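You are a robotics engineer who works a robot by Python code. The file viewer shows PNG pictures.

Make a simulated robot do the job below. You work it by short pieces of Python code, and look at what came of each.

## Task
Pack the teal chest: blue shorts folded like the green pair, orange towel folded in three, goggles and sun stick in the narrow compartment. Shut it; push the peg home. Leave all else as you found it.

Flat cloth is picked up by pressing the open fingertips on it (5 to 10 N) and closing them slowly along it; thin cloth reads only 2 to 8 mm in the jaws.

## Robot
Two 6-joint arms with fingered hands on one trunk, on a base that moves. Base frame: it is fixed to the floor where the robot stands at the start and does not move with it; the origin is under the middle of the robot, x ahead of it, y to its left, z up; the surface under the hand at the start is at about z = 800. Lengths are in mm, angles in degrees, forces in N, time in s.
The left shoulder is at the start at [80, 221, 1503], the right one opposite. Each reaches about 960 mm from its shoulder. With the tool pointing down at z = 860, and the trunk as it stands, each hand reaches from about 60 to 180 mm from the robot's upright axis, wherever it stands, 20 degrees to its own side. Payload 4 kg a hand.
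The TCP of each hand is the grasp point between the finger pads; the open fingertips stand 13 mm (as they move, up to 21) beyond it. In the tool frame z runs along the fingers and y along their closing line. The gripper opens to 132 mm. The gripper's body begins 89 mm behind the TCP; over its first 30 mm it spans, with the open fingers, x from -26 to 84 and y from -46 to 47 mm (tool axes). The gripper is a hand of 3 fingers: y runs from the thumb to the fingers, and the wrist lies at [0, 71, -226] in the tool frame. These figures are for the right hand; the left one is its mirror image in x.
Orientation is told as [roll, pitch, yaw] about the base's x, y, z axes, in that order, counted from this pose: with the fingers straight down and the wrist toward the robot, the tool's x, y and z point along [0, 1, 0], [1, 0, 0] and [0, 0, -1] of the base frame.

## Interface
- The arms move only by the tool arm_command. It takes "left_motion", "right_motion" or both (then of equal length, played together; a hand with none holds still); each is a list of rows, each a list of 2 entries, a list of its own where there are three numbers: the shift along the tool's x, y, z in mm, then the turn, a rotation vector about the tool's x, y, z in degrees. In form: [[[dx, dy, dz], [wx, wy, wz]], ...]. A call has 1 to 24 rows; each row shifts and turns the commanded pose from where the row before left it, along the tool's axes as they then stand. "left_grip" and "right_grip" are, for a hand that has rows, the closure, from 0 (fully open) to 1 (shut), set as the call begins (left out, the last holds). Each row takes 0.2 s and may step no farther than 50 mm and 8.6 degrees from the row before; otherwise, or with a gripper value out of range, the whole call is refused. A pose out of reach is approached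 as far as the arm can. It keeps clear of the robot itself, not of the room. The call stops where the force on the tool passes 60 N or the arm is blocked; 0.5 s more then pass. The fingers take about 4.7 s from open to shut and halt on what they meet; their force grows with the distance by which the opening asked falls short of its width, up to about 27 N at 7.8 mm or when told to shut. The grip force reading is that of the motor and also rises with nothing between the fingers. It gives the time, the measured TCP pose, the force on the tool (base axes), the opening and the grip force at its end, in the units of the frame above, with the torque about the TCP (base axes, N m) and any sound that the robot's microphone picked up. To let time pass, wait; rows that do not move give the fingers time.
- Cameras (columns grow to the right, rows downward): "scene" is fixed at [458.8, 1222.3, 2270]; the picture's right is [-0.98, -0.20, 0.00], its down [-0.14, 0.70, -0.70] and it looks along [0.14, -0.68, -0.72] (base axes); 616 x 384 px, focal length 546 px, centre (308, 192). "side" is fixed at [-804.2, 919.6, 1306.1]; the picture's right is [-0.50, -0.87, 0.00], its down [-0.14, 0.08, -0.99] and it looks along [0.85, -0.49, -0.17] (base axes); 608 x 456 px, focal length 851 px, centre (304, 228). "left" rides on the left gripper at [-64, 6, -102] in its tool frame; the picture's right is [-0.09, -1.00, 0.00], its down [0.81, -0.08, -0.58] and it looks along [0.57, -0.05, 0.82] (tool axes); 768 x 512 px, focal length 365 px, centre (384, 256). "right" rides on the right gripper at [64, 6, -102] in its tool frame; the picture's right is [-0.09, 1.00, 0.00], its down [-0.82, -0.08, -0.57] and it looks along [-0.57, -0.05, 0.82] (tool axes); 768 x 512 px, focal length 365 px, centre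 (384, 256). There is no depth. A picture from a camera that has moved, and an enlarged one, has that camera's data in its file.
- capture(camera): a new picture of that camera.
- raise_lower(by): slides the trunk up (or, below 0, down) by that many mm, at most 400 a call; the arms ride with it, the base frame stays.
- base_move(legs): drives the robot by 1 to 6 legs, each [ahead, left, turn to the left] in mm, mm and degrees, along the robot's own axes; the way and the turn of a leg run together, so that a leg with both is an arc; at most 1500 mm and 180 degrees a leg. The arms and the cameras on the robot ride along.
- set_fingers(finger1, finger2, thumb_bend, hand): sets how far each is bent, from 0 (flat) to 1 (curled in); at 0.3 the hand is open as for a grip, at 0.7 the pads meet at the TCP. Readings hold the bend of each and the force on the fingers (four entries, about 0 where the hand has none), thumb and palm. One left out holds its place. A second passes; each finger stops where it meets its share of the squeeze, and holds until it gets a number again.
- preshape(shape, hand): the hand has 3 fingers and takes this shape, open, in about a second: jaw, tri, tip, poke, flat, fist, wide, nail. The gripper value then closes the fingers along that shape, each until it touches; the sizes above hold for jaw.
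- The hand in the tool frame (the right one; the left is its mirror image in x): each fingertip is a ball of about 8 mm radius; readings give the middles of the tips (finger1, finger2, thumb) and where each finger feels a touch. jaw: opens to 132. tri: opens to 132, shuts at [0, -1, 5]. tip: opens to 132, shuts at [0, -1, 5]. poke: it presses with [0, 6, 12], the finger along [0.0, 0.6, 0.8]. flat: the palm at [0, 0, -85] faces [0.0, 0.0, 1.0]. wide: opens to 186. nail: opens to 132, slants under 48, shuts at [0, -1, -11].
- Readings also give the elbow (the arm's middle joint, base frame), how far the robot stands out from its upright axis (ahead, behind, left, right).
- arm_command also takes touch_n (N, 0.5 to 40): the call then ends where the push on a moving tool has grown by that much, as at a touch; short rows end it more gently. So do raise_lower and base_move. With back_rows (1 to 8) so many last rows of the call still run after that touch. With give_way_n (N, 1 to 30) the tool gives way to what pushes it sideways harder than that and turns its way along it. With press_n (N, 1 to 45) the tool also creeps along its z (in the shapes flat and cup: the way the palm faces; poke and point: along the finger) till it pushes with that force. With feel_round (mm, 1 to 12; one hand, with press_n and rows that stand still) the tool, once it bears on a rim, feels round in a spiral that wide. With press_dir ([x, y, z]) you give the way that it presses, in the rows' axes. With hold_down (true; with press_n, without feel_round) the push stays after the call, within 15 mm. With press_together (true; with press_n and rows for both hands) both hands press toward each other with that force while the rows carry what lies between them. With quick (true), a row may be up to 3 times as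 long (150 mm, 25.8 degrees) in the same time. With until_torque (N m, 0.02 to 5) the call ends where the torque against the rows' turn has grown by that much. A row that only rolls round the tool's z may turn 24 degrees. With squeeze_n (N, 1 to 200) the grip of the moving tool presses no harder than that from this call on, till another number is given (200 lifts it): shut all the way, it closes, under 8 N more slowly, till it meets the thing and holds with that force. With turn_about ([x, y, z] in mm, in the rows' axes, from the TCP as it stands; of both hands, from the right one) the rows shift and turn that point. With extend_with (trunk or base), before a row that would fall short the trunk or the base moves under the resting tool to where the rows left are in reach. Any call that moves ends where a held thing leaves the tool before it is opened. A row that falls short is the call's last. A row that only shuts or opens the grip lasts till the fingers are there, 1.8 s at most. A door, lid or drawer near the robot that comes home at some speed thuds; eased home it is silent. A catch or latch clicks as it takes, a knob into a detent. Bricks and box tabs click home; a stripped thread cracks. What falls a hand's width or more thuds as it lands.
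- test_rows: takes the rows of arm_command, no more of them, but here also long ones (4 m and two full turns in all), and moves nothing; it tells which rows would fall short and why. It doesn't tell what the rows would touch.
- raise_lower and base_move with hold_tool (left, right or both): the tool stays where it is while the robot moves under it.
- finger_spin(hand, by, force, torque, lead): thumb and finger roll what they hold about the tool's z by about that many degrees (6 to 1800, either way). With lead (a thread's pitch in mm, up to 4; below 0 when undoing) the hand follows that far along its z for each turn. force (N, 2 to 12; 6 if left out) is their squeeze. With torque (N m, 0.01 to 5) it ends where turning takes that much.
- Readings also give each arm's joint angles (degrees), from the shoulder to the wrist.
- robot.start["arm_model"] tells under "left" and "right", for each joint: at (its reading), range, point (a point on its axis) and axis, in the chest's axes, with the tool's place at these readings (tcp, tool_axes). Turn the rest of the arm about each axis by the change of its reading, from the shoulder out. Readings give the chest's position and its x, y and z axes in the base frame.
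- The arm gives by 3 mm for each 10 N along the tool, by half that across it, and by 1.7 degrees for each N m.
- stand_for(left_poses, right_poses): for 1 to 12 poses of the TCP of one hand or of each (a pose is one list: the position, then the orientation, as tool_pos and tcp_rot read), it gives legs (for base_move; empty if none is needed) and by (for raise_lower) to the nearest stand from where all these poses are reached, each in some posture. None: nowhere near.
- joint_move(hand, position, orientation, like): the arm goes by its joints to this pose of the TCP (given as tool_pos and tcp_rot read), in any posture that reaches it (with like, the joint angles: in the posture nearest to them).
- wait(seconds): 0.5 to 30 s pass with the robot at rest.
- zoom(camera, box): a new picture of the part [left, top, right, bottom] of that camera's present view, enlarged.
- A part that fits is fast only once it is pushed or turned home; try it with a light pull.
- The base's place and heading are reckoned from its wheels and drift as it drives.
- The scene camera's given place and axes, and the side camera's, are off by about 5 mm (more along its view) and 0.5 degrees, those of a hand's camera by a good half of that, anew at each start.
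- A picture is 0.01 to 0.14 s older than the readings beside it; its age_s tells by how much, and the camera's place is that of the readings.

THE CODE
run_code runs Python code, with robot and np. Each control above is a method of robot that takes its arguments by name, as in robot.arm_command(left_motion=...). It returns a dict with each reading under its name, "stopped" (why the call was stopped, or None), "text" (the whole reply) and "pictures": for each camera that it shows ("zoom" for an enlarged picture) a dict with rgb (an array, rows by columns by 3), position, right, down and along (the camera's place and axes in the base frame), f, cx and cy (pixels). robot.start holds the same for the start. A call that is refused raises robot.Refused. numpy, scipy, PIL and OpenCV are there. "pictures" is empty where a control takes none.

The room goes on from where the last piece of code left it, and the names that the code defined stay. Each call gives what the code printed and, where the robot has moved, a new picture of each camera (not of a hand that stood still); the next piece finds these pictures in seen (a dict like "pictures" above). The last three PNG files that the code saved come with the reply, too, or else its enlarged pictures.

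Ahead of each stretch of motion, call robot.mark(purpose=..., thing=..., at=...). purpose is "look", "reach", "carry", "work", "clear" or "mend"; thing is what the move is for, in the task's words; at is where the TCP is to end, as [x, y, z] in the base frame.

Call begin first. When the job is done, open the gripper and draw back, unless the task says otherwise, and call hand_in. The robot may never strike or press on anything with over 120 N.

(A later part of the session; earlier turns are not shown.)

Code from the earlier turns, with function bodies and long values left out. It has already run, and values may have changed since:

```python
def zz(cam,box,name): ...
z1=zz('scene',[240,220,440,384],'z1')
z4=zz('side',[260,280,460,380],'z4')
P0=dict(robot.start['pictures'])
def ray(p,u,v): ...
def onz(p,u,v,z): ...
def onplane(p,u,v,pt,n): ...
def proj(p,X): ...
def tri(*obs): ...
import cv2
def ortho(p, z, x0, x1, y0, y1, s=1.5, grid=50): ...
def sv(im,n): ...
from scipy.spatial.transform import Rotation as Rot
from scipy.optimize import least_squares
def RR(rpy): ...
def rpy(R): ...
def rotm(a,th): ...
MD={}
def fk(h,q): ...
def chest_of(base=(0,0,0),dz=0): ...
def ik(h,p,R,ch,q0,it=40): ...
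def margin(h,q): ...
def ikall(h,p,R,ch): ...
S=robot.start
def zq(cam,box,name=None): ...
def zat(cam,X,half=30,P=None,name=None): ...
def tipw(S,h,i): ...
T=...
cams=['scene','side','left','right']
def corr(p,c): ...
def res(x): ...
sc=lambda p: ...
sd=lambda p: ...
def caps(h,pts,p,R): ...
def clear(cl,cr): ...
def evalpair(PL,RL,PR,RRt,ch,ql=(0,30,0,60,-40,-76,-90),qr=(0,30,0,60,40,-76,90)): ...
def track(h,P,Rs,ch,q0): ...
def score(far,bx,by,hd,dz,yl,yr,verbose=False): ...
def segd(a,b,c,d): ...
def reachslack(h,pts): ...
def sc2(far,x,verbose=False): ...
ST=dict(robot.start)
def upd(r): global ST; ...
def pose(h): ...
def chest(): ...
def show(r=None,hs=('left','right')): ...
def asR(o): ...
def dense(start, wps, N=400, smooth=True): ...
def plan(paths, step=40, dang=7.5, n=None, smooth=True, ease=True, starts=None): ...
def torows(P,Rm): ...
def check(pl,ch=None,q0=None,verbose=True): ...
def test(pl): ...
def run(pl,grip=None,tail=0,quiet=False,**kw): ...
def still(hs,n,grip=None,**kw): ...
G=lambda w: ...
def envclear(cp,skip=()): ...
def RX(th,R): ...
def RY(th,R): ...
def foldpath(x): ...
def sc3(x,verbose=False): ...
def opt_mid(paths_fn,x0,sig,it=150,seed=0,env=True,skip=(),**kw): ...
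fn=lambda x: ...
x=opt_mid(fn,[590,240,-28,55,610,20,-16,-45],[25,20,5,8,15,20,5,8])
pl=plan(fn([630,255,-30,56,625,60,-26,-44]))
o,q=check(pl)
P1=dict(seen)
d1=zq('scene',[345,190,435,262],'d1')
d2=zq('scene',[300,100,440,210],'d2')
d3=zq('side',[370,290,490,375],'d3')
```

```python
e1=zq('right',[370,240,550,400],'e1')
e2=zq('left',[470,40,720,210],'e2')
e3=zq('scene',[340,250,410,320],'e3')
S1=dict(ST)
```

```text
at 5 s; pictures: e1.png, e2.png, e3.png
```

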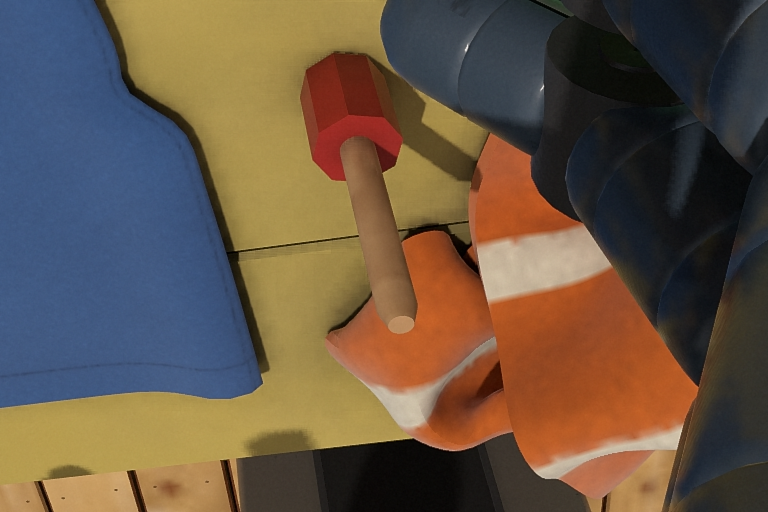

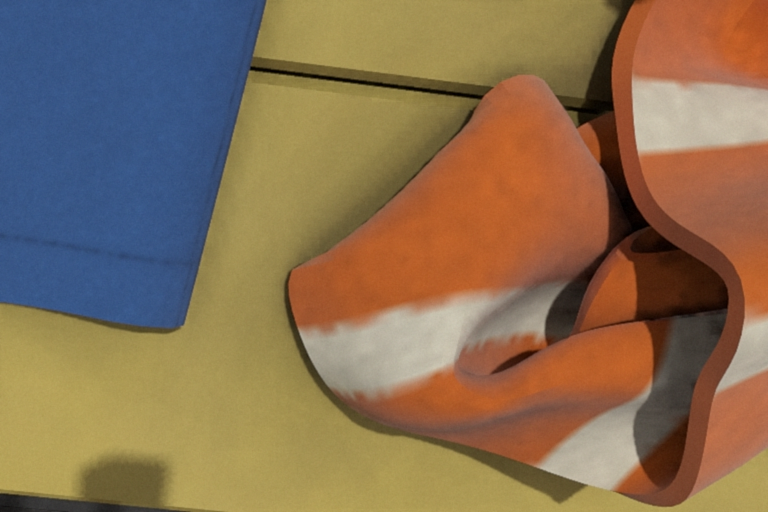

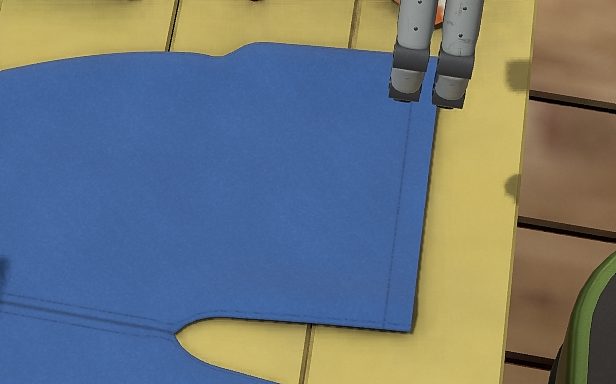

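```python
def corr(p,c,local=False):
    B=np.array([p['right'],p['down'],p['along']],float).T
    t,w=(B@c[:3],B@c[3:]) if local else (c[:3],c[3:])
    R=Rot.from_rotvec(np.radians(w)).as_matrix();q=dict(p)
    q['position']=np.array(p['position'])+t
    for k in('right','down','along'):q[k]=R@np.array(p[k])
    return q
T['peg']+=[('right',e1,401,325),('scene',d1,185,214)]
T['hRo']=[('right',e1,262,380),('left',e2,182,325),('right',P0['right'],82,125),('scene',z1,447,95),('side',z4,351,327)]
T['hRi']=[('right',P1['right'],258,377),('left',P1['left'],262,117),('scene',e3,412,331)]
T['wR']=[('right',P1['right'],227,35),('scene',z1,208,105),('left',P0['left'],555,12)]
T['tw']=[('right',e1,326,339),('left',e2,291,272),('side',d3,62,364)]
T['cflb']=[('right',P1['right'],701,279),('right',P0['right'],288,386),('side',d3,526,239),('scene',d1,307,53)]
T['cfr']=[('scene',d2,417,75)]
del T['cfr']
keys=list(T)
def res(x):
    C=dict(zip(cams,x[:24].reshape(4,6)));X=dict(zip(keys,x[24:].reshape(-1,3)));r=[]
    for k in keys:
        for c,p,u,v in T[k]:
            o,d=ray(corr(p,C[c],True),u,v);w=X[k]-o;r+=list((w-d*(w@d))/1.0)
    for c in cams:
        s=(5,.5) if c in('scene','side') else (2.5,.3)
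        r+=list(C[c][:3]/s[0])+list(C[c][3:]/s[1])
    r+=list((X['lth']-tipw(S,'left',2))/2)+list((X['rth']-tipw(S,'right',2))/2)
    r+=[(X['tc'][2]-X['gap'][2])/.3,(X['tc'][2]-X['cflb'][2])/1,(X['cfl'][2]-X['cbr'][2])/.5,(X['cfl'][2]-X['cbl'][2])/.5]+list((X['cfl']-X['cflb'])[:2]/1)
    return np.array(r)
x0=np.r_[np.zeros(24),np.concatenate([tri(*[(p,u,v) for c,p,u,v in T[k]])[0] for k in keys])]
so=least_squares(res,x0,loss='soft_l1');CC=dict(zip(cams,so.x[:24].reshape(4,6)));print(so.cost,CC)
for k,X in zip(keys,so.x[24:].reshape(-1,3)):print(k,X.round(1),tri(*[(corr(p,CC[c],True),u,v) for c,p,u,v in T[k]])[1])
sc=lambda p:corr(p,CC['scene'],True); sd=lambda p:corr(p,CC['side'],True); cl=lambda p:corr(p,CC['left'],True); cr=lambda p:corr(p,CC['right'],True)
```

```text
18.132503010010947 {'scene': array([-1.59,  0.13, -0.03,  0.16, -0.03,  0.34]), 'side': array([ 1.68,  4.94,  0.47, -0.26,  0.33,  0.01]), 'left': array([ 0.17,  1.51, -1.45, -0.31,  0.06,  0.09]), 'right': array([ 2.41, -0.26, -3.47, -0.46,  0.07,  0.46])}
tc [771.5 538.1 802.3] [0.4, 0.2, 0.3]
gap [664.4 538.8 802.2] [0.4, 0.1, 0.4]
sun [728.  485.6 876.7] [0.3, 0.7, 0.8]
peg [504.7  35.9 893.3] [0.8, 0.4, 0.4, 0.2, 0.2]
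cfl [ 443.6 -203.5  901.3] [1.2, 1.3, 0.5]
cbr [ 736.9 -555.8  901.2] [0.2, 0.2]
cbl [ 741.6 -207.7  901.2] [0.4, 0.4]
gog [ 367.7 -288.7  821.4] [0.2, 0.4, 0.3]
lth [662.9 220.1 928.9] [1.2, 1.2]
rth [487.   55.7 929. ] [0.8, 0.8]
hRo [384.5  74.7 808.5] [0.2, 0.7, 0.5, 0.6, 0.8]
hRi [386.4 268.7 805.8] [0.5, 1.0, 0.7]
wR [716.  156.  806.8] [0.1, 0.0, 0.1]
tw [398.2  50.9 805.7] [0.2, 0.3, 0.2]
cflb [ 442.  -204.4  802.5] [0.5, 1.2, 0.7, 0.5]
at 5 s; pictures: none, as the robot has not moved
```

```python
ZT=802
def drive(x,y,hd=0,**kw):
    bx,by,bh=ST['robot x, y, heading'];d=rotm([0,0,1],-np.radians(bh))@np.array([x-bx,y-by,0])
    r=upd(robot.base_move(legs=[[float(d[0]),float(d[1]),float(hd-bh) if abs(hd-bh)>1 else 0.]],**kw));show(r);return r
def lift(by,**kw):
    r=upd(robot.raise_lower(by=float(by),**kw));show(r);return r
robot.mark(purpose='reach',thing='blue shorts',at=[416,476,820])
r=drive(20,300)
if not r['stopped']: r=lift(-97)
```

```text
t 7.3 stopped: None base [26.2, 303.4, 0.2] chestz 1502.4 {}
  left [422.9, 485.0, 971.9] [-0.1, 0.1, 90.0] F [1.4, -0.1, -1.0] w 59.6 gf 0.1 ff [0.0, 0.0, 0.0, 0.0, 0.0, 0.1] q [6, -8, 0, 117, 42, -108, 98]
  right [675.4, 374.5, 969.6] [0.0, -0.3, -95.0] F [-0.1, -0.3, 0.2] w 60.0 gf 0.0 ff [0.0, 0.0, 0.0, 0.0, 0.0, 0.0] q [-22, 39, 0, 51, 37, -73, 111]
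t 9.1 stopped: None base [26.2, 303.2, 0.2] chestz 1405.7 {}
  left [422.7, 483.5, 875.6] [-0.2, 0.0, 89.9] F [1.4, 0.2, -0.6] w 59.6 gf 0.0 ff [0.0, 0.0, 0.0, 0.1, 0.1, 0.1] q [6, -8, 0, 117, 42, -108, 98]
  right [675.1, 372.5, 873.4] [0.0, -0.2, -95.0] F [0.2, -0.1, 0.3] w 60.0 gf 0.0 ff [0.0, 0.0, 0.1, 0.1, 0.0, 0.0] q [-22, 39, 0, 51, 37, -73, 111]
at 9 s; pictures: scene, right, left, side
```

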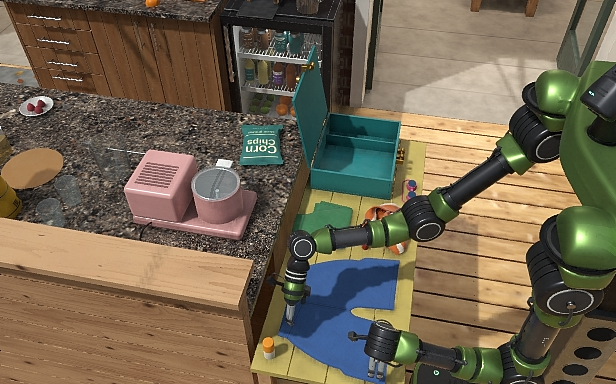

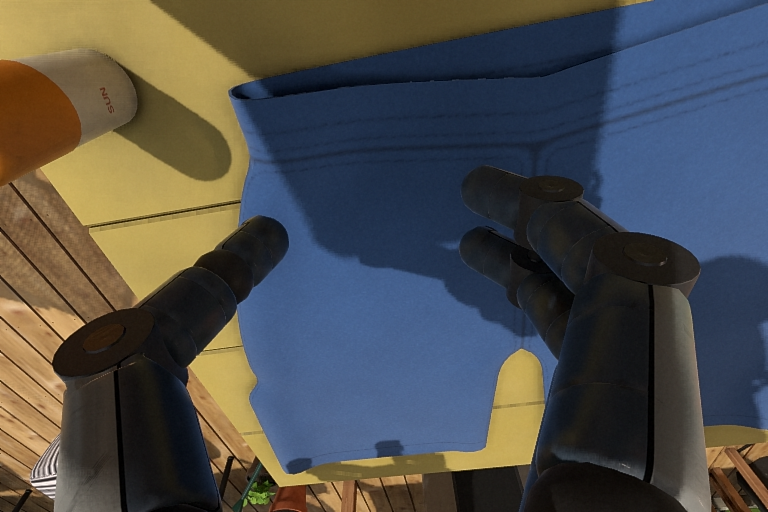

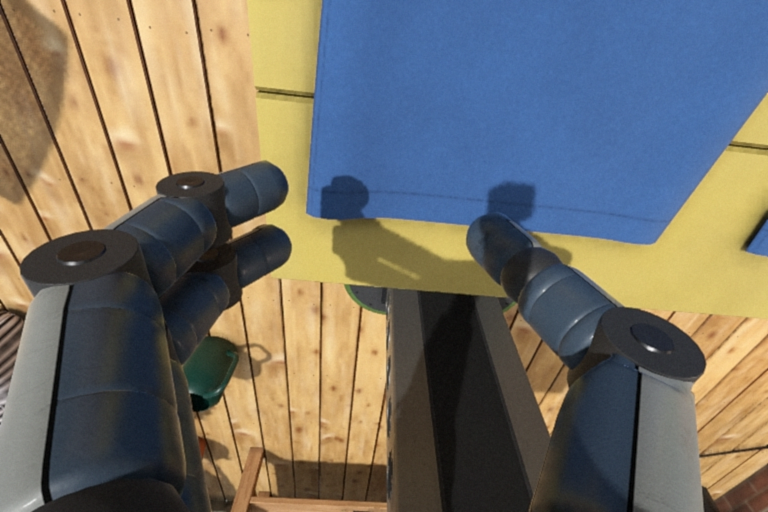

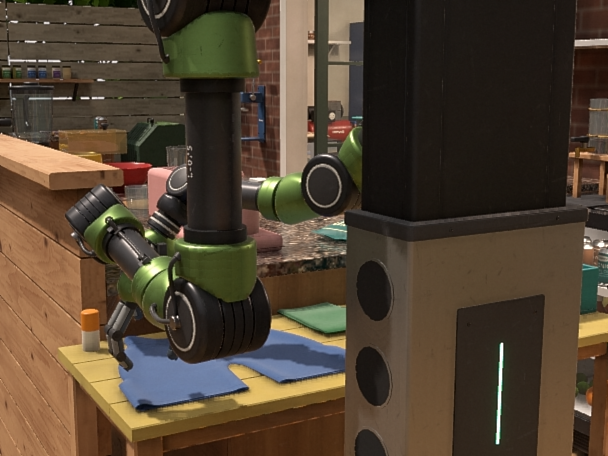

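```python
P2=dict(seen)
L=cl(P2['left']);Rr=cr(P2['right'])
print('hem outer',onz(L,307,214,808),'edge',onz(L,320,5,808),'hem inner',onz(L,654,243,806),'R inner',onz(L,745,249,806),'table corner',onz(L,262,277,802),'gap',onz(L,256,91,802))
print('waist',onz(Rr,229,92,808),onz(Rr,250,150,807),onz(Rr,240,220,807),'crotch',onz(Rr,522,349,806),'gap',onz(Rr,89,227,802),'centre seam',onz(Rr,535,146,806))
print('scene: crotch',onz(sc(e3),176,333,806))
f1=zq('scene',[305,105,435,205],'f1')
f2=zq('scene',[350,190,430,262],'f2')
f3=zq('scene',[385,138,425,175],'f3')
```

```text
hem outer [389.59 520.91 808.  ] edge [481.97 513.34 808.  ] hem inner [387.72 325.89 806.  ] R inner [388.57 271.59 806.  ] table corner [339.25 550.95 802.  ] gap [447.13 543.07 802.  ]
waist [718.95 428.01 808.  ] [693.08 429.55 807.  ] [658.25 449.66 807.  ] crotch [521.42 297.51 806.  ] gap [667.38 535.8  802.  ] centre seam [669.36 296.31 806.  ]
scene: crotch [516.34 295.43 806.  ]
at 9 s; pictures: f1.png, f2.png, f3.png
```

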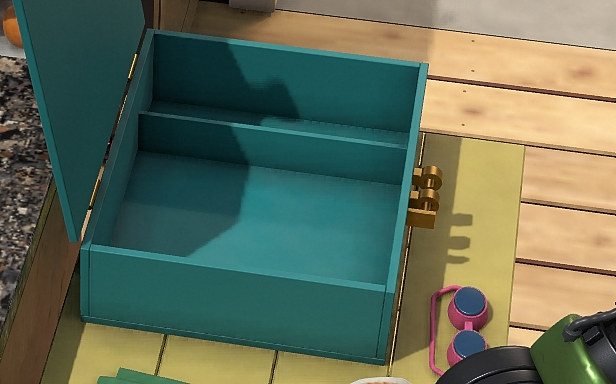

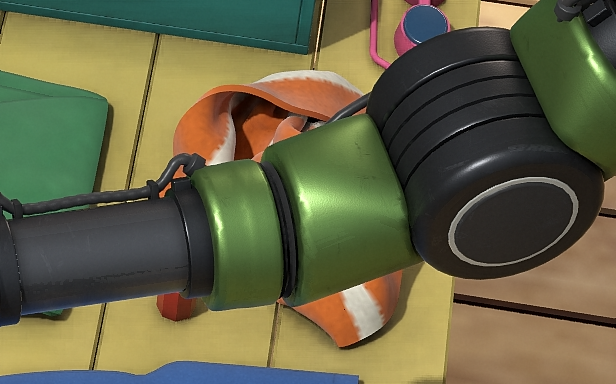

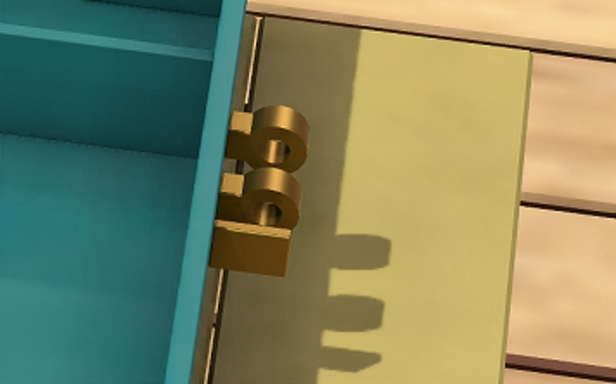

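```python
robot.mark(purpose='reach',thing='blue shorts',at=[418,479,817])
pl=plan({'left':[([418,479,823],[0,0,90])],'right':[([688,388,823],[0,0,-95])]},step=22)
check(pl);r=run(pl)
r=still(('left','right'),5,press_n=7)
print(r['text'][:400]);print(ST['left_fingertips'],ST['right_fingertips'])
```

```text
rows 3 L err 0 marg 10 dq 3 | R err 3 marg 6 dq 25 | clear 147 at 0 qend {'left': [5, -10, 0, 109, 41, -101, 92], 'right': [-22, 57, 0, 8, 45, -53, 93]}
t 10.6 stopped: None base [26.1, 303.2, 0.2] chestz 1405.7 {}
  left [418.2, 479.5, 822.7] [0.1, 0.0, 89.9] F [1.2, -0.2, -0.7] w 59.6 gf 0.0 ff [0.0, 0.1, 0.0, 0.1, 0.0, 0.0] q [5, -10, 0, 110, 41, -101, 92]
  right [688.8, 388.7, 822.2] [0.0, -0.2, -95.0] F [0.5, -0.3, 0.3] w 60.0 gf 0.0 ff [0.0, 0.1, 0.0, 0.0, 0.0, 0.1] q [-22, 51, 0, 19, 42, -57, 98]
t 11.5 stopped: None base [26.2, 303.2, 0.2] chestz 1405.7 {}
  left [418.6, 479.5, 817.5] [0.1, 0.0, 89.9] F [1.5, 0.2, -0.5] w 59.6 gf 0.0 ff [0.0, 0.1, 0.1, 0.1, 0.0, 0.1] q [5, -10, 0, 109, 40, -100, 92]
  right [688.0, 388.1, 817.8] [0.0, -0.2, -95.0] F [-0.1, -0.1, 1.0] w 60.0 gf 0.0 ff [0.0, 0.1, 0.0, 0.1, 0.0, 0.1] q [-22, 54, 0, 13, 44, -55, 95]
time: 11.5
left_tool_pos: [418.6, 479.5, 817.5]
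left_tcp_rot: [0.1, 0.0, 89.9]
left_ft_force: [1.5, 0.2, -0.5]
left_mean force: [1.49, 0.04, -0.65]
left_wrist_torque: [-0.09, 0.27, -0.01]
left_gripper_width: 59.6
left_finger_force: 0.0
left_shape: jaw
left_bend: [0.52, 0.52, 0.52]
left_finger forces: [0.0, 0.1, 0.1, 0.1, 0.0, 0.1]
left_fingertips: [[-12.4, 37.7, 5.5], [11.8, 37.9, 4.9], [-0.8, -38
[[-12.4, 37.7, 5.5], [11.8, 37.9, 4.9], [-0.8, -38.7, 3.7]] [[12.0, 38.0, 5.3], [-11.9, 37.9, 4.8], [-0.3, -39.4, 4.4]]
at 12 s; pictures: scene, right, left, side
```

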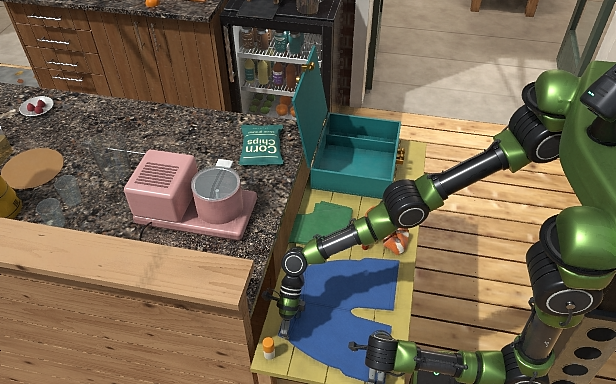

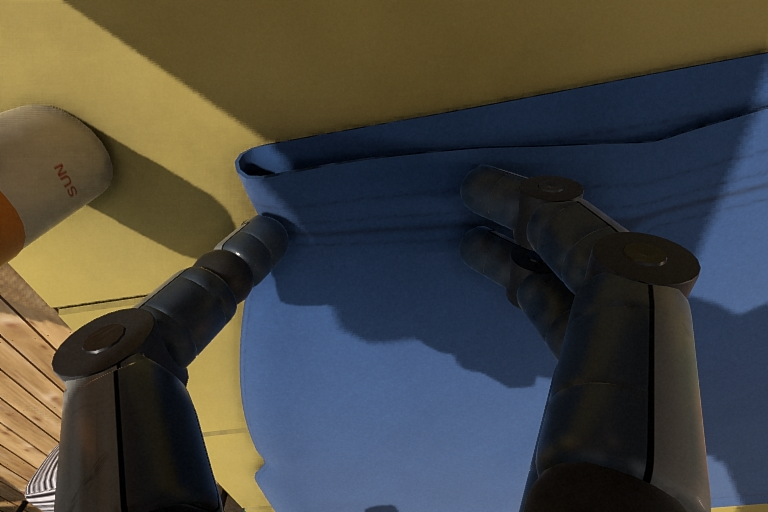

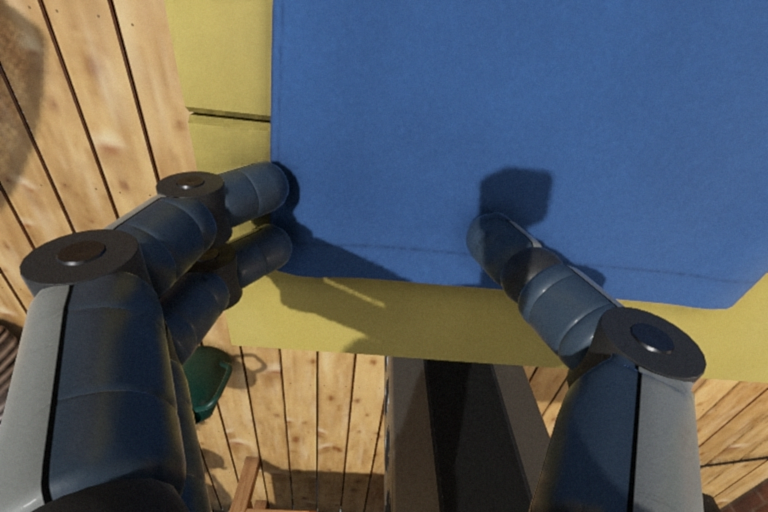

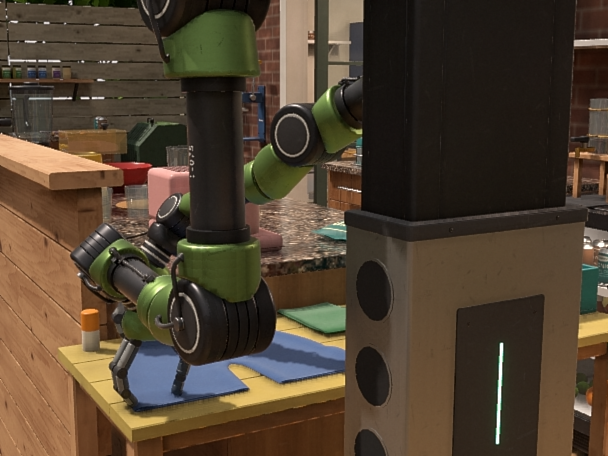

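```python
r=still(('left','right'),8,press_n=7)
print(r['left_mean force'],r['right_mean force'],ST['left_fingertips'],ST['right_fingertips'])
```

```text
t 12.3 stopped: None base [26.2, 303.3, 0.2] chestz 1405.9 {}
  left [419.0, 479.4, 814.5] [0.0, 0.0, 90.0] F [1.4, 0.0, 5.0] w 60.0 gf 0.0 ff [0.0, 0.1, 0.0, 0.0, 0.0, 0.0] q [5, -10, 0, 108, 40, -100, 91]
  right [687.1, 387.7, 816.7] [0.1, -0.2, -95.0] F [0.4, -0.2, 1.9] w 60.0 gf 0.1 ff [0.0, 0.0, 0.0, 0.0, 0.0, 0.0] q [-22, 54, 0, 13, 44, -55, 95]
[1.55, 0.03, 0.76] [0.32, -0.11, 1.6] [[-12.4, 37.7, 5.5], [11.8, 37.9, 4.9], [-0.8, -38.7, 3.7]] [[12.0, 38.0, 5.3], [-11.9, 37.9, 4.8], [-0.3, -39.4, 4.4]]
at 12 s; pictures: scene, left, side
```

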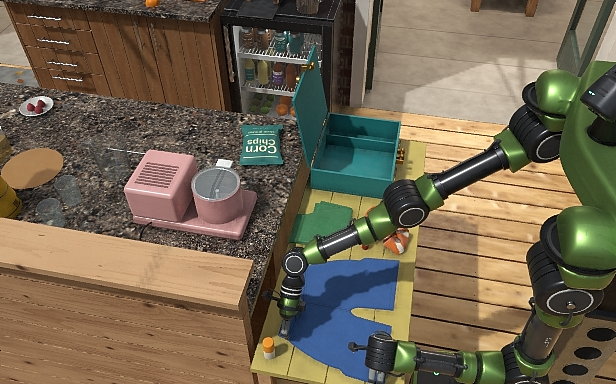

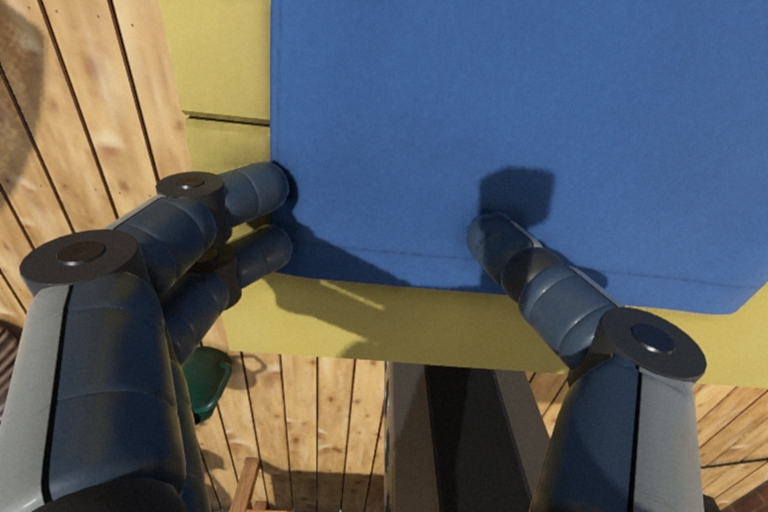

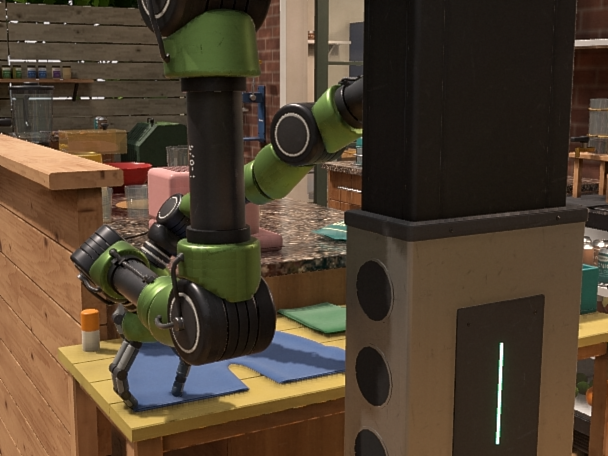

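```python
print(r['text']);print({k:v for k,v in r.items() if k not in robot.start})
```

```text
time: 12.3
left_tool_pos: [419.0, 479.4, 814.5]
left_tcp_rot: [0.0, 0.0, 90.0]
left_ft_force: [1.4, 0.0, 5.0]
left_mean force: [1.55, 0.03, 0.76]
left_wrist_torque: [0.02, 0.28, -0.01]
left_gripper_width: 60.0
left_finger_force: 0.0
left_shape: jaw
left_bend: [0.52, 0.52, 0.52]
left_finger forces: [0.0, 0.1, 0.0, 0.0, 0.0, 0.0]
left_fingertips: [[-12.4, 37.7, 5.5], [11.8, 37.9, 4.9], [-0.8, -38.7, 3.7]]
left_joint angles: [5.3, -10.1, 0.0, 108.2, 40.4, -99.6, 91.2]
left_elbow: [74.0, 518.0, 1030.0]
right_tool_pos: [687.1, 387.7, 816.7]
right_tcp_rot: [0.1, -0.2, -95.0]
right_ft_force: [0.4, -0.2, 1.9]
right_mean force: [0.32, -0.11, 1.6]
right_wrist_torque: [0.03, -0.03, 0.03]
right_gripper_width: 60.0
right_finger_force: 0.1
right_shape: jaw
right_bend: [0.52, 0.52, 0.51]
right_finger forces: [0.0, 0.0, 0.0, 0.0, 0.0, 0.0]
right_fingertips: [[12.0, 38.0, 5.3], [-11.9, 37.9, 4.8], [-0.3, -39.4, 4.4]]
right_joint angles: [-22.5, 53.8, 0.0, 12.7, 44.0, -54.6, 94.8]
right_elbow: [403.0, 203.0, 1215.0]
right hand out of reach, approached as far as the arm can: row 2 (row 2: the arm is stretched; short by 0.0 mm and 0.0 degrees)
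left joints allow a turn about the tool's z of: [20.0, -70.0]
right joints allow a turn about the tool's z of: [0.0, 0.0]
trunk travel left (down, up): [-658.0, 182.0]
robot x, y, heading: [26.2, 303.3, 0.2]
stands out: [750.0, 290.0, 310.0, 310.0]
chest position: [25.4, 300.4, 1405.9]
chest axes: [[1.0, 0.0002, -0.0021], [-0.0002, 1.0, -0.0006], [0.0021, 0.0006, 1.0]]
{'left_mean force': [1.55, 0.03, 0.76], 'right_mean force': [0.32, -0.11, 1.6], 'right hand out of reach, approached as far as the arm can': 'row 2 (row 2: the arm is stretched; short by 0.0 mm and 0.0 degrees)', "left joints allow a turn about the tool's z of": [20.0, -70.0], "right joints allow a turn about the tool's z of": [0.0, 0.0]}
at 12 s; pictures: none, as the robot has not moved
```

```python
for h in MD: MD[h]['rng'][3,0]=12
_show=show
def show(r=None,hs=('left','right')):
    r=r or ST;_show(r,hs)
    for k,v in r.items():
        if k not in robot.start and 'joints allow' not in k: print('   >',k,':',v)
robot.mark(purpose='reach',thing='blue shorts',at=[688,388,814])
r=lift(-20,hold_tool='both')
r=still(('left','right'),6,press_n=7)
if abs(r['left_ft_force'][2]-7)<3 and abs(r['right_ft_force'][2]-7)<3:
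    robot.mark(purpose='work',thing='blue shorts',at=[688,388,814])
    r=still(('left','right'),14,grip={'left':1,'right':1},press_n=7)
    print(ST['left_fingertips'],ST['right_fingertips'])
```

```text
t 13.2 stopped: None base [26.2, 303.2, 0.2] chestz 1405.8 {}
  left [419.0, 479.2, 815.0] [0.0, 0.0, 90.0] F [0.9, -0.2, 6.4] w 59.2 gf 0.1 ff [0.0, 0.0, 0.1, 0.1, 0.0, 0.1] q [5, -10, 0, 108, 40, -100, 91]
  right [686.9, 387.7, 816.8] [0.1, -0.2, -95.0] F [0.3, 0.3, 2.3] w 59.4 gf 0.0 ff [0.0, 0.1, 0.1, 0.1, 0.0, 0.0] q [-22, 54, 0, 13, 44, -55, 95]
   > right hand out of reach, approached as far as the arm can : row 1
t 14.0 stopped: None base [26.2, 303.3, 0.2] chestz 1405.8 {}
  left [419.0, 479.4, 814.9] [0.0, 0.0, 90.0] F [1.1, -0.2, 6.9] w 59.6 gf 0.0 ff [0.0, 0.1, 0.0, 0.0, 0.1, 0.0] q [5, -10, 0, 108, 40, -100, 91]
  right [686.7, 387.4, 816.2] [0.2, -0.3, -95.0] F [1.0, 0.6, 4.6] w 60.0 gf 0.1 ff [0.0, 0.0, 0.0, 0.0, 0.0, 0.1] q [-22, 54, 0, 12, 44, -54, 95]
   > left_mean force : [0.9, 0.03, 6.45]
   > right_mean force : [0.58, 0.59, 4.2]
   > right hand out of reach, approached as far as the arm can : row 3 (row 3: the arm is stretched; short by 0.0 mm and 0.0 degrees)
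t 20.2 stopped: None base [26.2, 303.2, 0.2] chestz 1405.8 {}
  left [420.1, 478.7, 814.3] [-0.2, 0.1, 90.0] F [3.8, -0.1, 6.8] w 3.2 gf 27.2 ff [1.8, 0.0, 0.0, 0.0, 0.0, 0.1] q [5, -10, 0, 108, 41, -99, 91]
  right [686.0, 387.1, 816.7] [0.0, -0.2, -95.0] F [-2.1, -0.2, 6.6] w 0.0 gf 27.0 ff [0.1, 0.0, 0.0, 0.0, 0.1, 0.1] q [-22, 54, 0, 12, 44, -54, 95]
   > left_mean force : [3.89, -0.23, 6.22]
   > left_touch : [[-10.0, 0.8, 15.4], None, None]
   > right_mean force : [-2.2, -0.55, 6.76]
[[-12.1, 2.5, 5.0], [11.7, 0.6, 3.8], [0.2, -15.1, 3.1]] [[12.2, 12.1, 4.8], [-11.9, 11.1, 6.5], [0.5, -7.4, 4.1]]
at 20 s; pictures: scene, right, left, side
```

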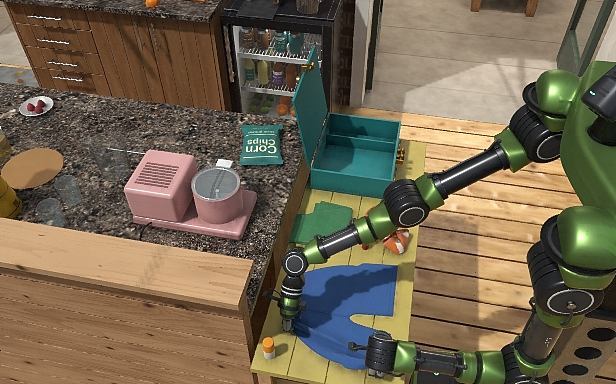

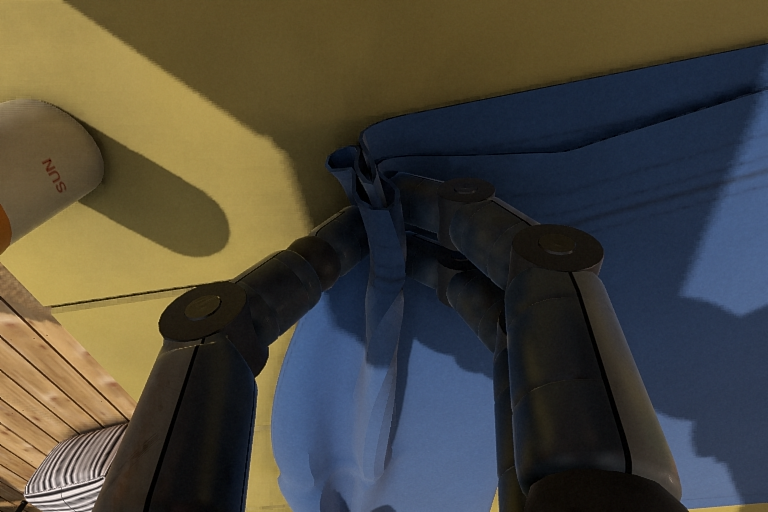

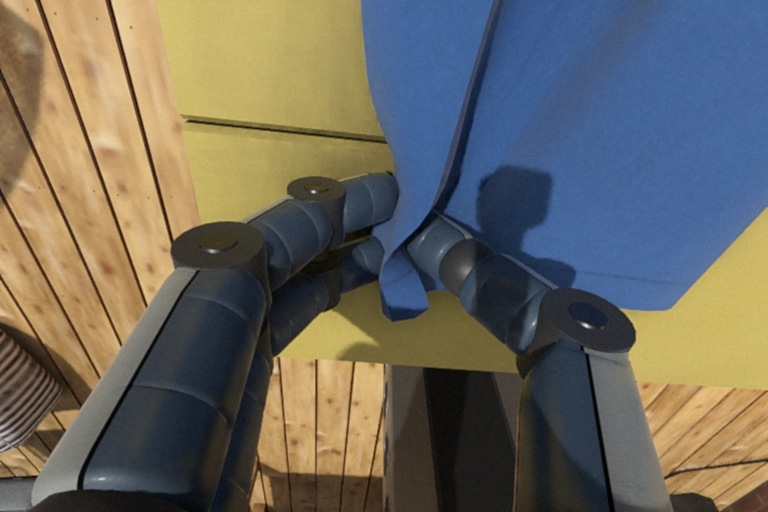

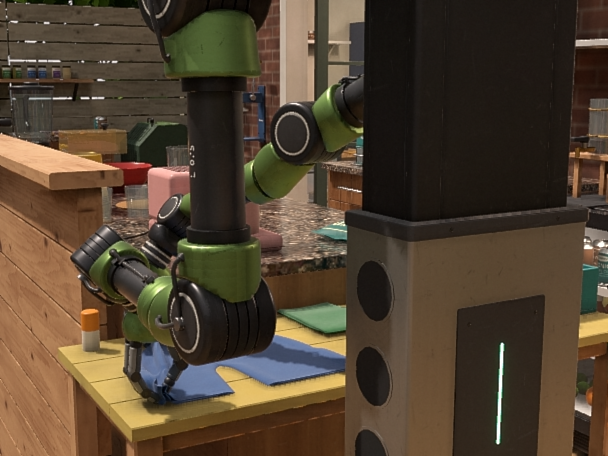

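```python
def top(name='top',x0=300,x1=820,y0=0,y1=600,z=806,s=1.7):
    p=sc(P0['scene']);uv=proj(p,np.array([[x,y,z] for x in(x0,x1) for y in(y0,y1)]))
    u0,v0=np.maximum(uv.min(0),0);u1,v1=np.minimum(uv.max(0),[616,384])
    # tile for sharpness
    ims=[];H=int((x1-x0)*s);W=int((y1-y0)*s);out=np.zeros((H,W,3),np.uint8)
    xs=x1-(np.arange(H)+.5)/s; ys=y1-(np.arange(W)+.5)/s
    X=np.stack([np.repeat(xs[:,None],W,1),np.repeat(ys[None],H,0),np.full((H,W),z)],-1)
    tw,th=154,96
    for a in np.arange(u0,u1,tw-6):
        for b in np.arange(v0,v1,th-6):
            aa=min(a,616-tw);bb=min(b,384-th)
            q=sc(zq('scene',[aa,bb,int(aa)+tw,int(bb)+th]));m=proj(q,X).astype(np.float32)
            ok=(m[...,0]>1)&(m[...,0]<615)&(m[...,1]>1)&(m[...,1]<383)
            im=cv2.remap(q['rgb'],m[...,0]-.5,m[...,1]-.5,cv2.INTER_LINEAR);out[ok]=im[ok]
    im=out;ov=im.copy();grid=50
    for x in range(int(np.ceil(x0/grid)*grid),int(x1)+1,grid):
        r=int((x1-x)*s);cv2.line(ov,(0,r),(W,r),(255,255,255),1);[cv2.putText(i,str(x),(2,r-2),0,.4,(255,255,255),1) for i in(im,ov)]
    for y in range(int(np.ceil(y0/grid)*grid),int(y1)+1,grid):
        c=int((y1-y)*s);cv2.line(ov,(c,0),(c,H),(255,255,255),1);[cv2.putText(i,str(y),(c+2,12),0,.4,(255,255,255),1) for i in(im,ov)]
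    sv(cv2.addWeighted(im,.75,ov,.25,0),name)
top()
P3=dict(seen)
print(onz(cr(P3['right']),565,152,806),onz(cl(P3['left']),671,308,806))
h1=zq('right',[280,100,480,260],'h1')
h2=zq('left',[320,150,520,340],'h2')
```

```text
[700.17 321.5  806.  ] [389.6  354.69 806.  ]
at 20 s; pictures: top.png, h1.png, h2.png
```

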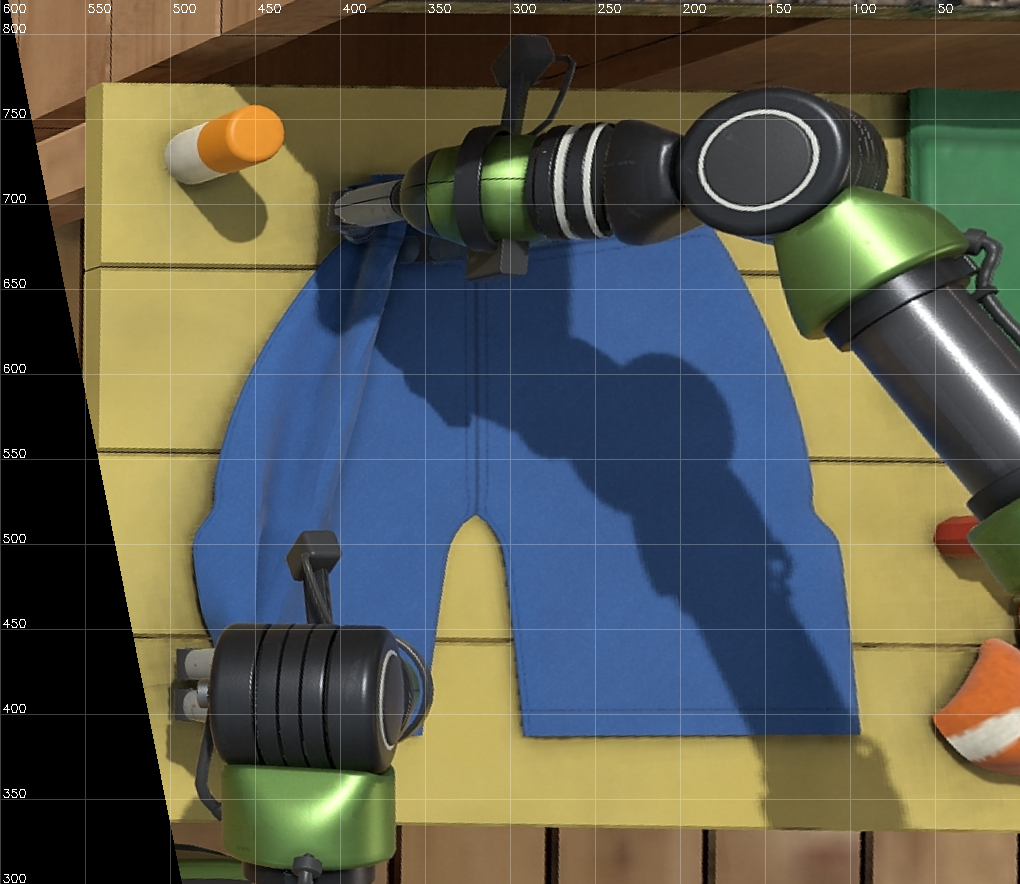

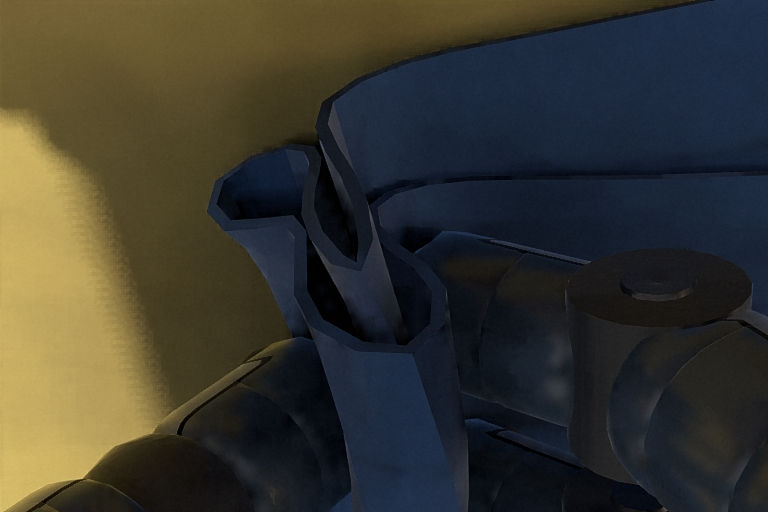

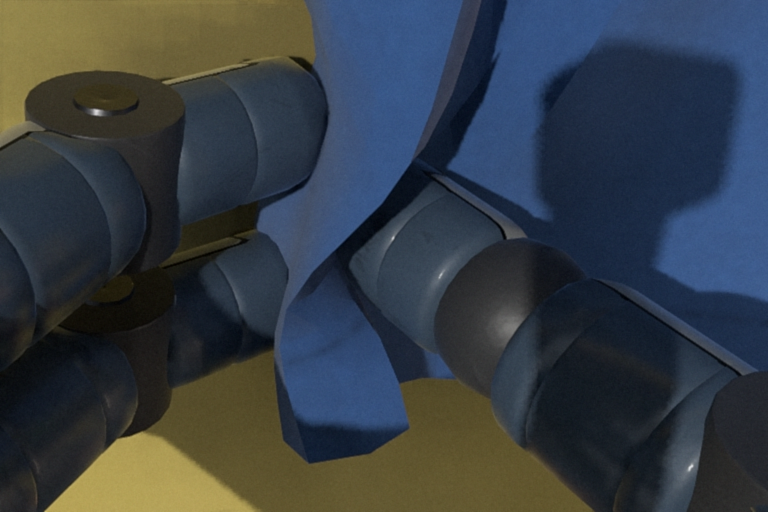

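```python
def fold1(rl,rr,yl,yr,th=(30,65,100,135,160)):
    Lw=[];Rw=[]
    for t in th:
        a=np.radians(t);f=t/180
        Lw.append(([419,321+7+146*np.cos(a),817+8*f+128*np.sin(a)],RX(rl*f**1.5,RR([0,0,90+(yl-90)*f]))))
        Rw.append(([686,321+2+61*np.cos(a),819+8*f+52*np.sin(a)],RX(rr*f,RR([0,0,-95+(yr+95)*f]))))
    return {'left':Lw,'right':Rw}
for rl in (0,15,25,35):
    for yl in (90,75):
        pl=plan(fold1(rl,30,yl,-88,th=(30,65,100,135,160,180)),step=25);print(rl,yl,end=' ');o,q=check(pl)
print(o.round(0))
```

```text
0 90 rows 18 L err 0 marg 9 dq 5 | R err 3 marg 0 dq 13 | clear 36 at 15 qend {'left': [-40, 5, 0, 93, 31, -73, 128], 'right': [-1, 49, 0, 12, 72, -80, 61]}
0 75 rows 18 L err 0 marg 6 dq 4 | R err 3 marg 0 dq 13 | clear 35 at 15 qend {'left': [-39, 8, 0, 90, 37, -82, 114], 'right': [-1, 49, 0, 12, 72, -80, 61]}
15 90 rows 18 L err 0 marg 8 dq 5 | R err 3 marg 0 dq 13 | clear 4 at 15 qend {'left': [-46, 12, 0, 87, 17, -81, 136], 'right': [-1, 49, 0, 12, 72, -80, 61]}
15 75 rows 18 L err 0 marg 5 dq 5 | R err 3 marg 0 dq 13 | clear 2 at 15 qend {'left': [-44, 14, 0, 84, 24, -88, 122], 'right': [-1, 49, 0, 12, 72, -80, 61]}
25 90 rows 18 L err 0 marg 8 dq 6 | R err 3 marg 0 dq 13 | clear -24 at 16 qend {'left': [-49, 17, 0, 80, 10, -85, 139], 'right': [-1, 49, 0, 12, 72, -80, 61]}
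25 75 rows 18 L err 0 marg 5 dq 6 | R err 3 marg 0 dq 13 | clear -28 at 16 qend {'left': [-48, 19, 0, 76, 17, -91, 126], 'right': [-1, 49, 0, 12, 72, -80, 61]}
35 90 rows 18 L err 0 marg 8 dq 7 | R err 3 marg 0 dq 13 | clear -55 at 16 qend {'left': [-52, 22, 0, 70, 3, -89, 142], 'right': [-1, 49, 0, 12, 72, -80, 61]}
35 75 rows 18 L err 0 marg 4 dq 7 | R err 3 marg 0 dq 13 | clear -59 at 16 qend {'left': [-51, 24, 0, 67, 10, -94, 129], 'right': [-1, 49, 0, 12, 72, -80, 61]}
[[  0.  16.   1.   3.   1.   1. 150.]
 [  0.  13.   3.   0.   4.   3. 150.]
 [  0.  11.   3.   0.  15.  11. 150.]
 [  0.   9.   3.   0.  21.   6. 149.]
 [  0.   7.   4.   0.  26.   4. 148.]
 [  0.   6.   4.   0.  30.   4. 145.]
 [  0.   5.   5.   0.  33.   3. 126.]
 [  0.   4.   5.   0.  35.   2. 108.]
 [  0.   4.   5.   0.  36.   2.  88.]
 [  0.   5.   5.   0.  37.   2.  66.]
 [  0.   5.   5.   0.  36.   2.  44.]
 [  0.   5.   4.   0.  35.   2.  20.]
 [  0.   7.   6.   0.  34.   3.  -3.]
 [  0.   9.   6.   0.  33.   3. -21.]
 [  0.  11.   6.   0.  30.   3. -35.]
 [  0.  14.   7.   0.  26.   4. -50.]
 [  0.  16.   7.   0.  21.   5. -59.]
 [  0.  18.   7.   0.  13.   7. -47.]
 [  0.  21.   6.   1.   0.  13. -13.]]
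at 20 s; pictures: none, as the robot has not moved
```

```python
pl=plan(fold1(6,26,95,-90),step=22);o,q=check(pl)
robot.mark(purpose='work',thing='blue shorts',at=[419,185,830])
r=run(pl)
top()
```

```text
rows 18 L err 0 marg 9 dq 5 | R err 3 marg 1 dq 13 | clear 17 at 17 qend {'left': [-42, 7, 0, 100, 24, -80, 137], 'right': [-3, 38, 0, 39, 64, -81, 81]}
t 24.4 stopped: None base [26.2, 303.2, 0.2] chestz 1405.7 {}
  left [419.0, 190.0, 863.3] [-0.2, -5.2, 94.5] F [4.2, 1.9, -1.4] w 2.4 gf 26.8 ff [0.1, 0.0, 0.2, 0.1, 0.0, 0.1] q [-42, 6, 0, 100, 23, -80, 138]
  right [684.7, 262.8, 840.6] [-0.3, 23.2, -90.8] F [-2.9, -1.6, 0.3] w 0.0 gf 27.1 ff [0.0, 0.0, 0.0, 0.0, 0.0, 0.0] q [-3, 36, 0, 43, 64, -82, 82]
at 25 s; pictures: scene, right, left, side, top.png
```

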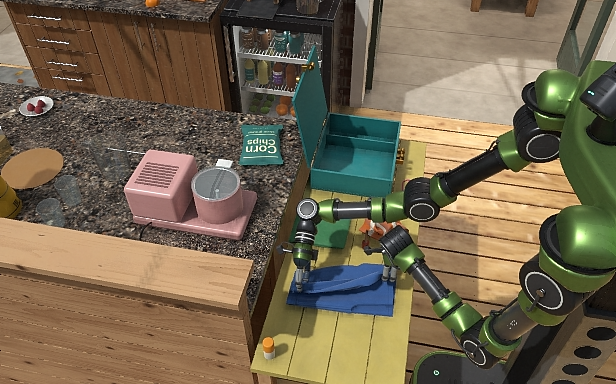

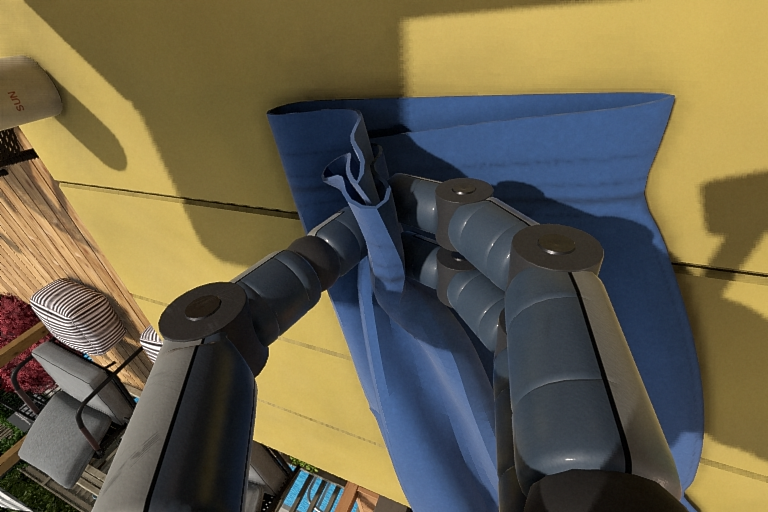

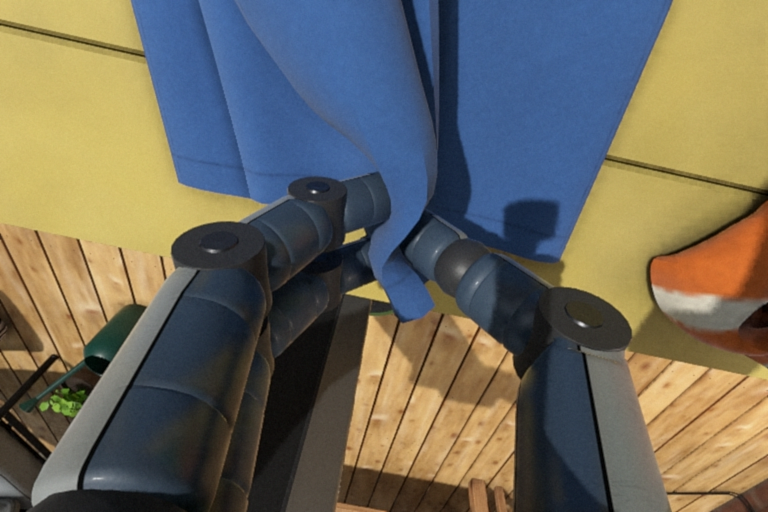

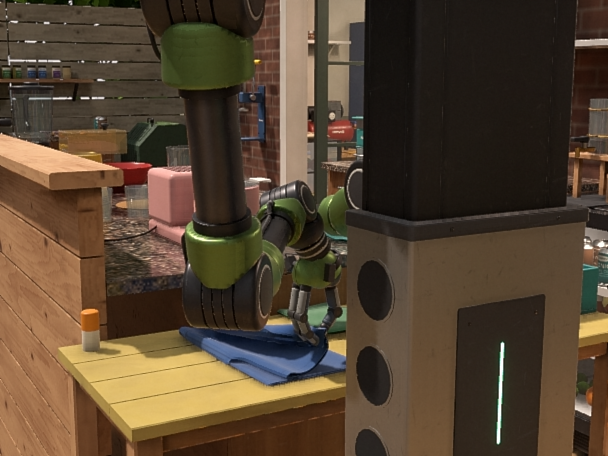

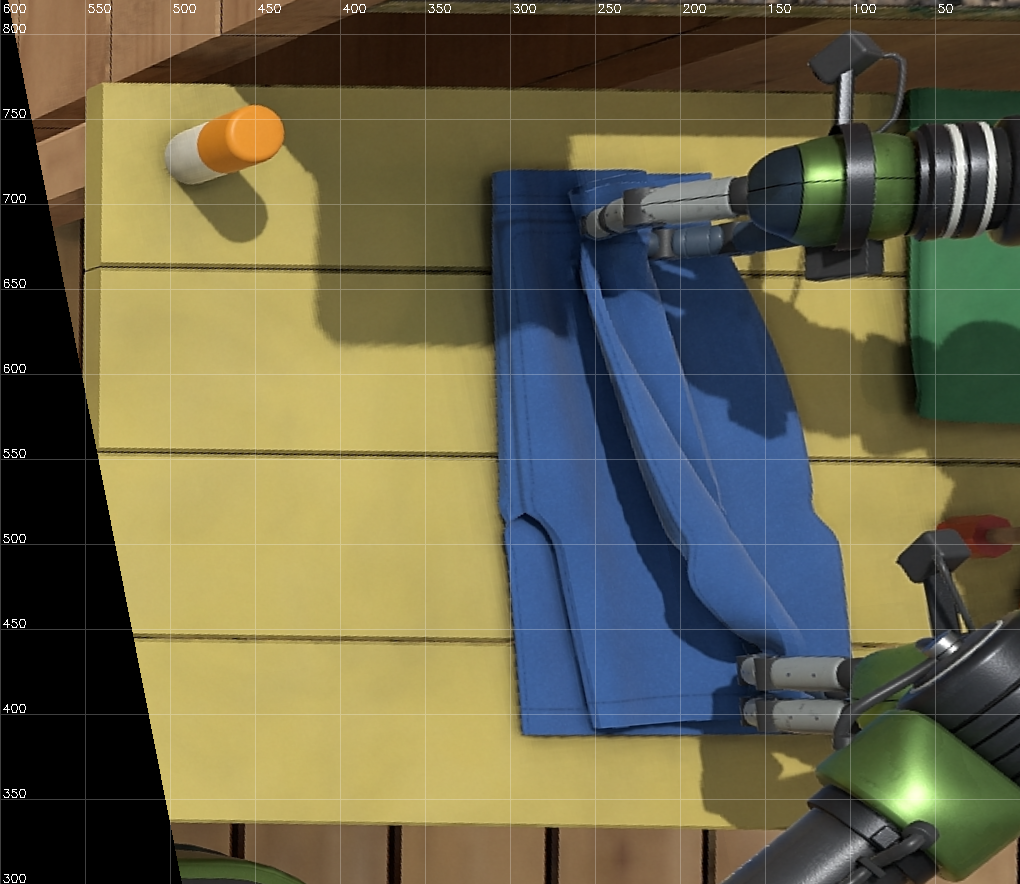

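```python
P4=dict(seen);L=cl(P4['left']);Rr=cr(P4['right'])
print('fold at waist',onz(Rr,268,112,808),'bottom waist corner',onz(Rr,675,96,807))
print('bottom inner hem',onz(L,178,182,805),'outer',onz(L,557,262,807))
i1=zq('scene',[280,255,400,330],'i1')
i2=zq('side',[170,300,350,400],'i2')
i3=zq('right',[250,70,470,260],'i3')
```

```text
fold at waist [716.76 320.85 808.  ] bottom waist corner [720.19 183.67 807.  ]
bottom inner hem [389.48 295.03 805.  ] outer [387.75  98.61 807.  ]
at 28 s; pictures: i1.png, i2.png, i3.png
```

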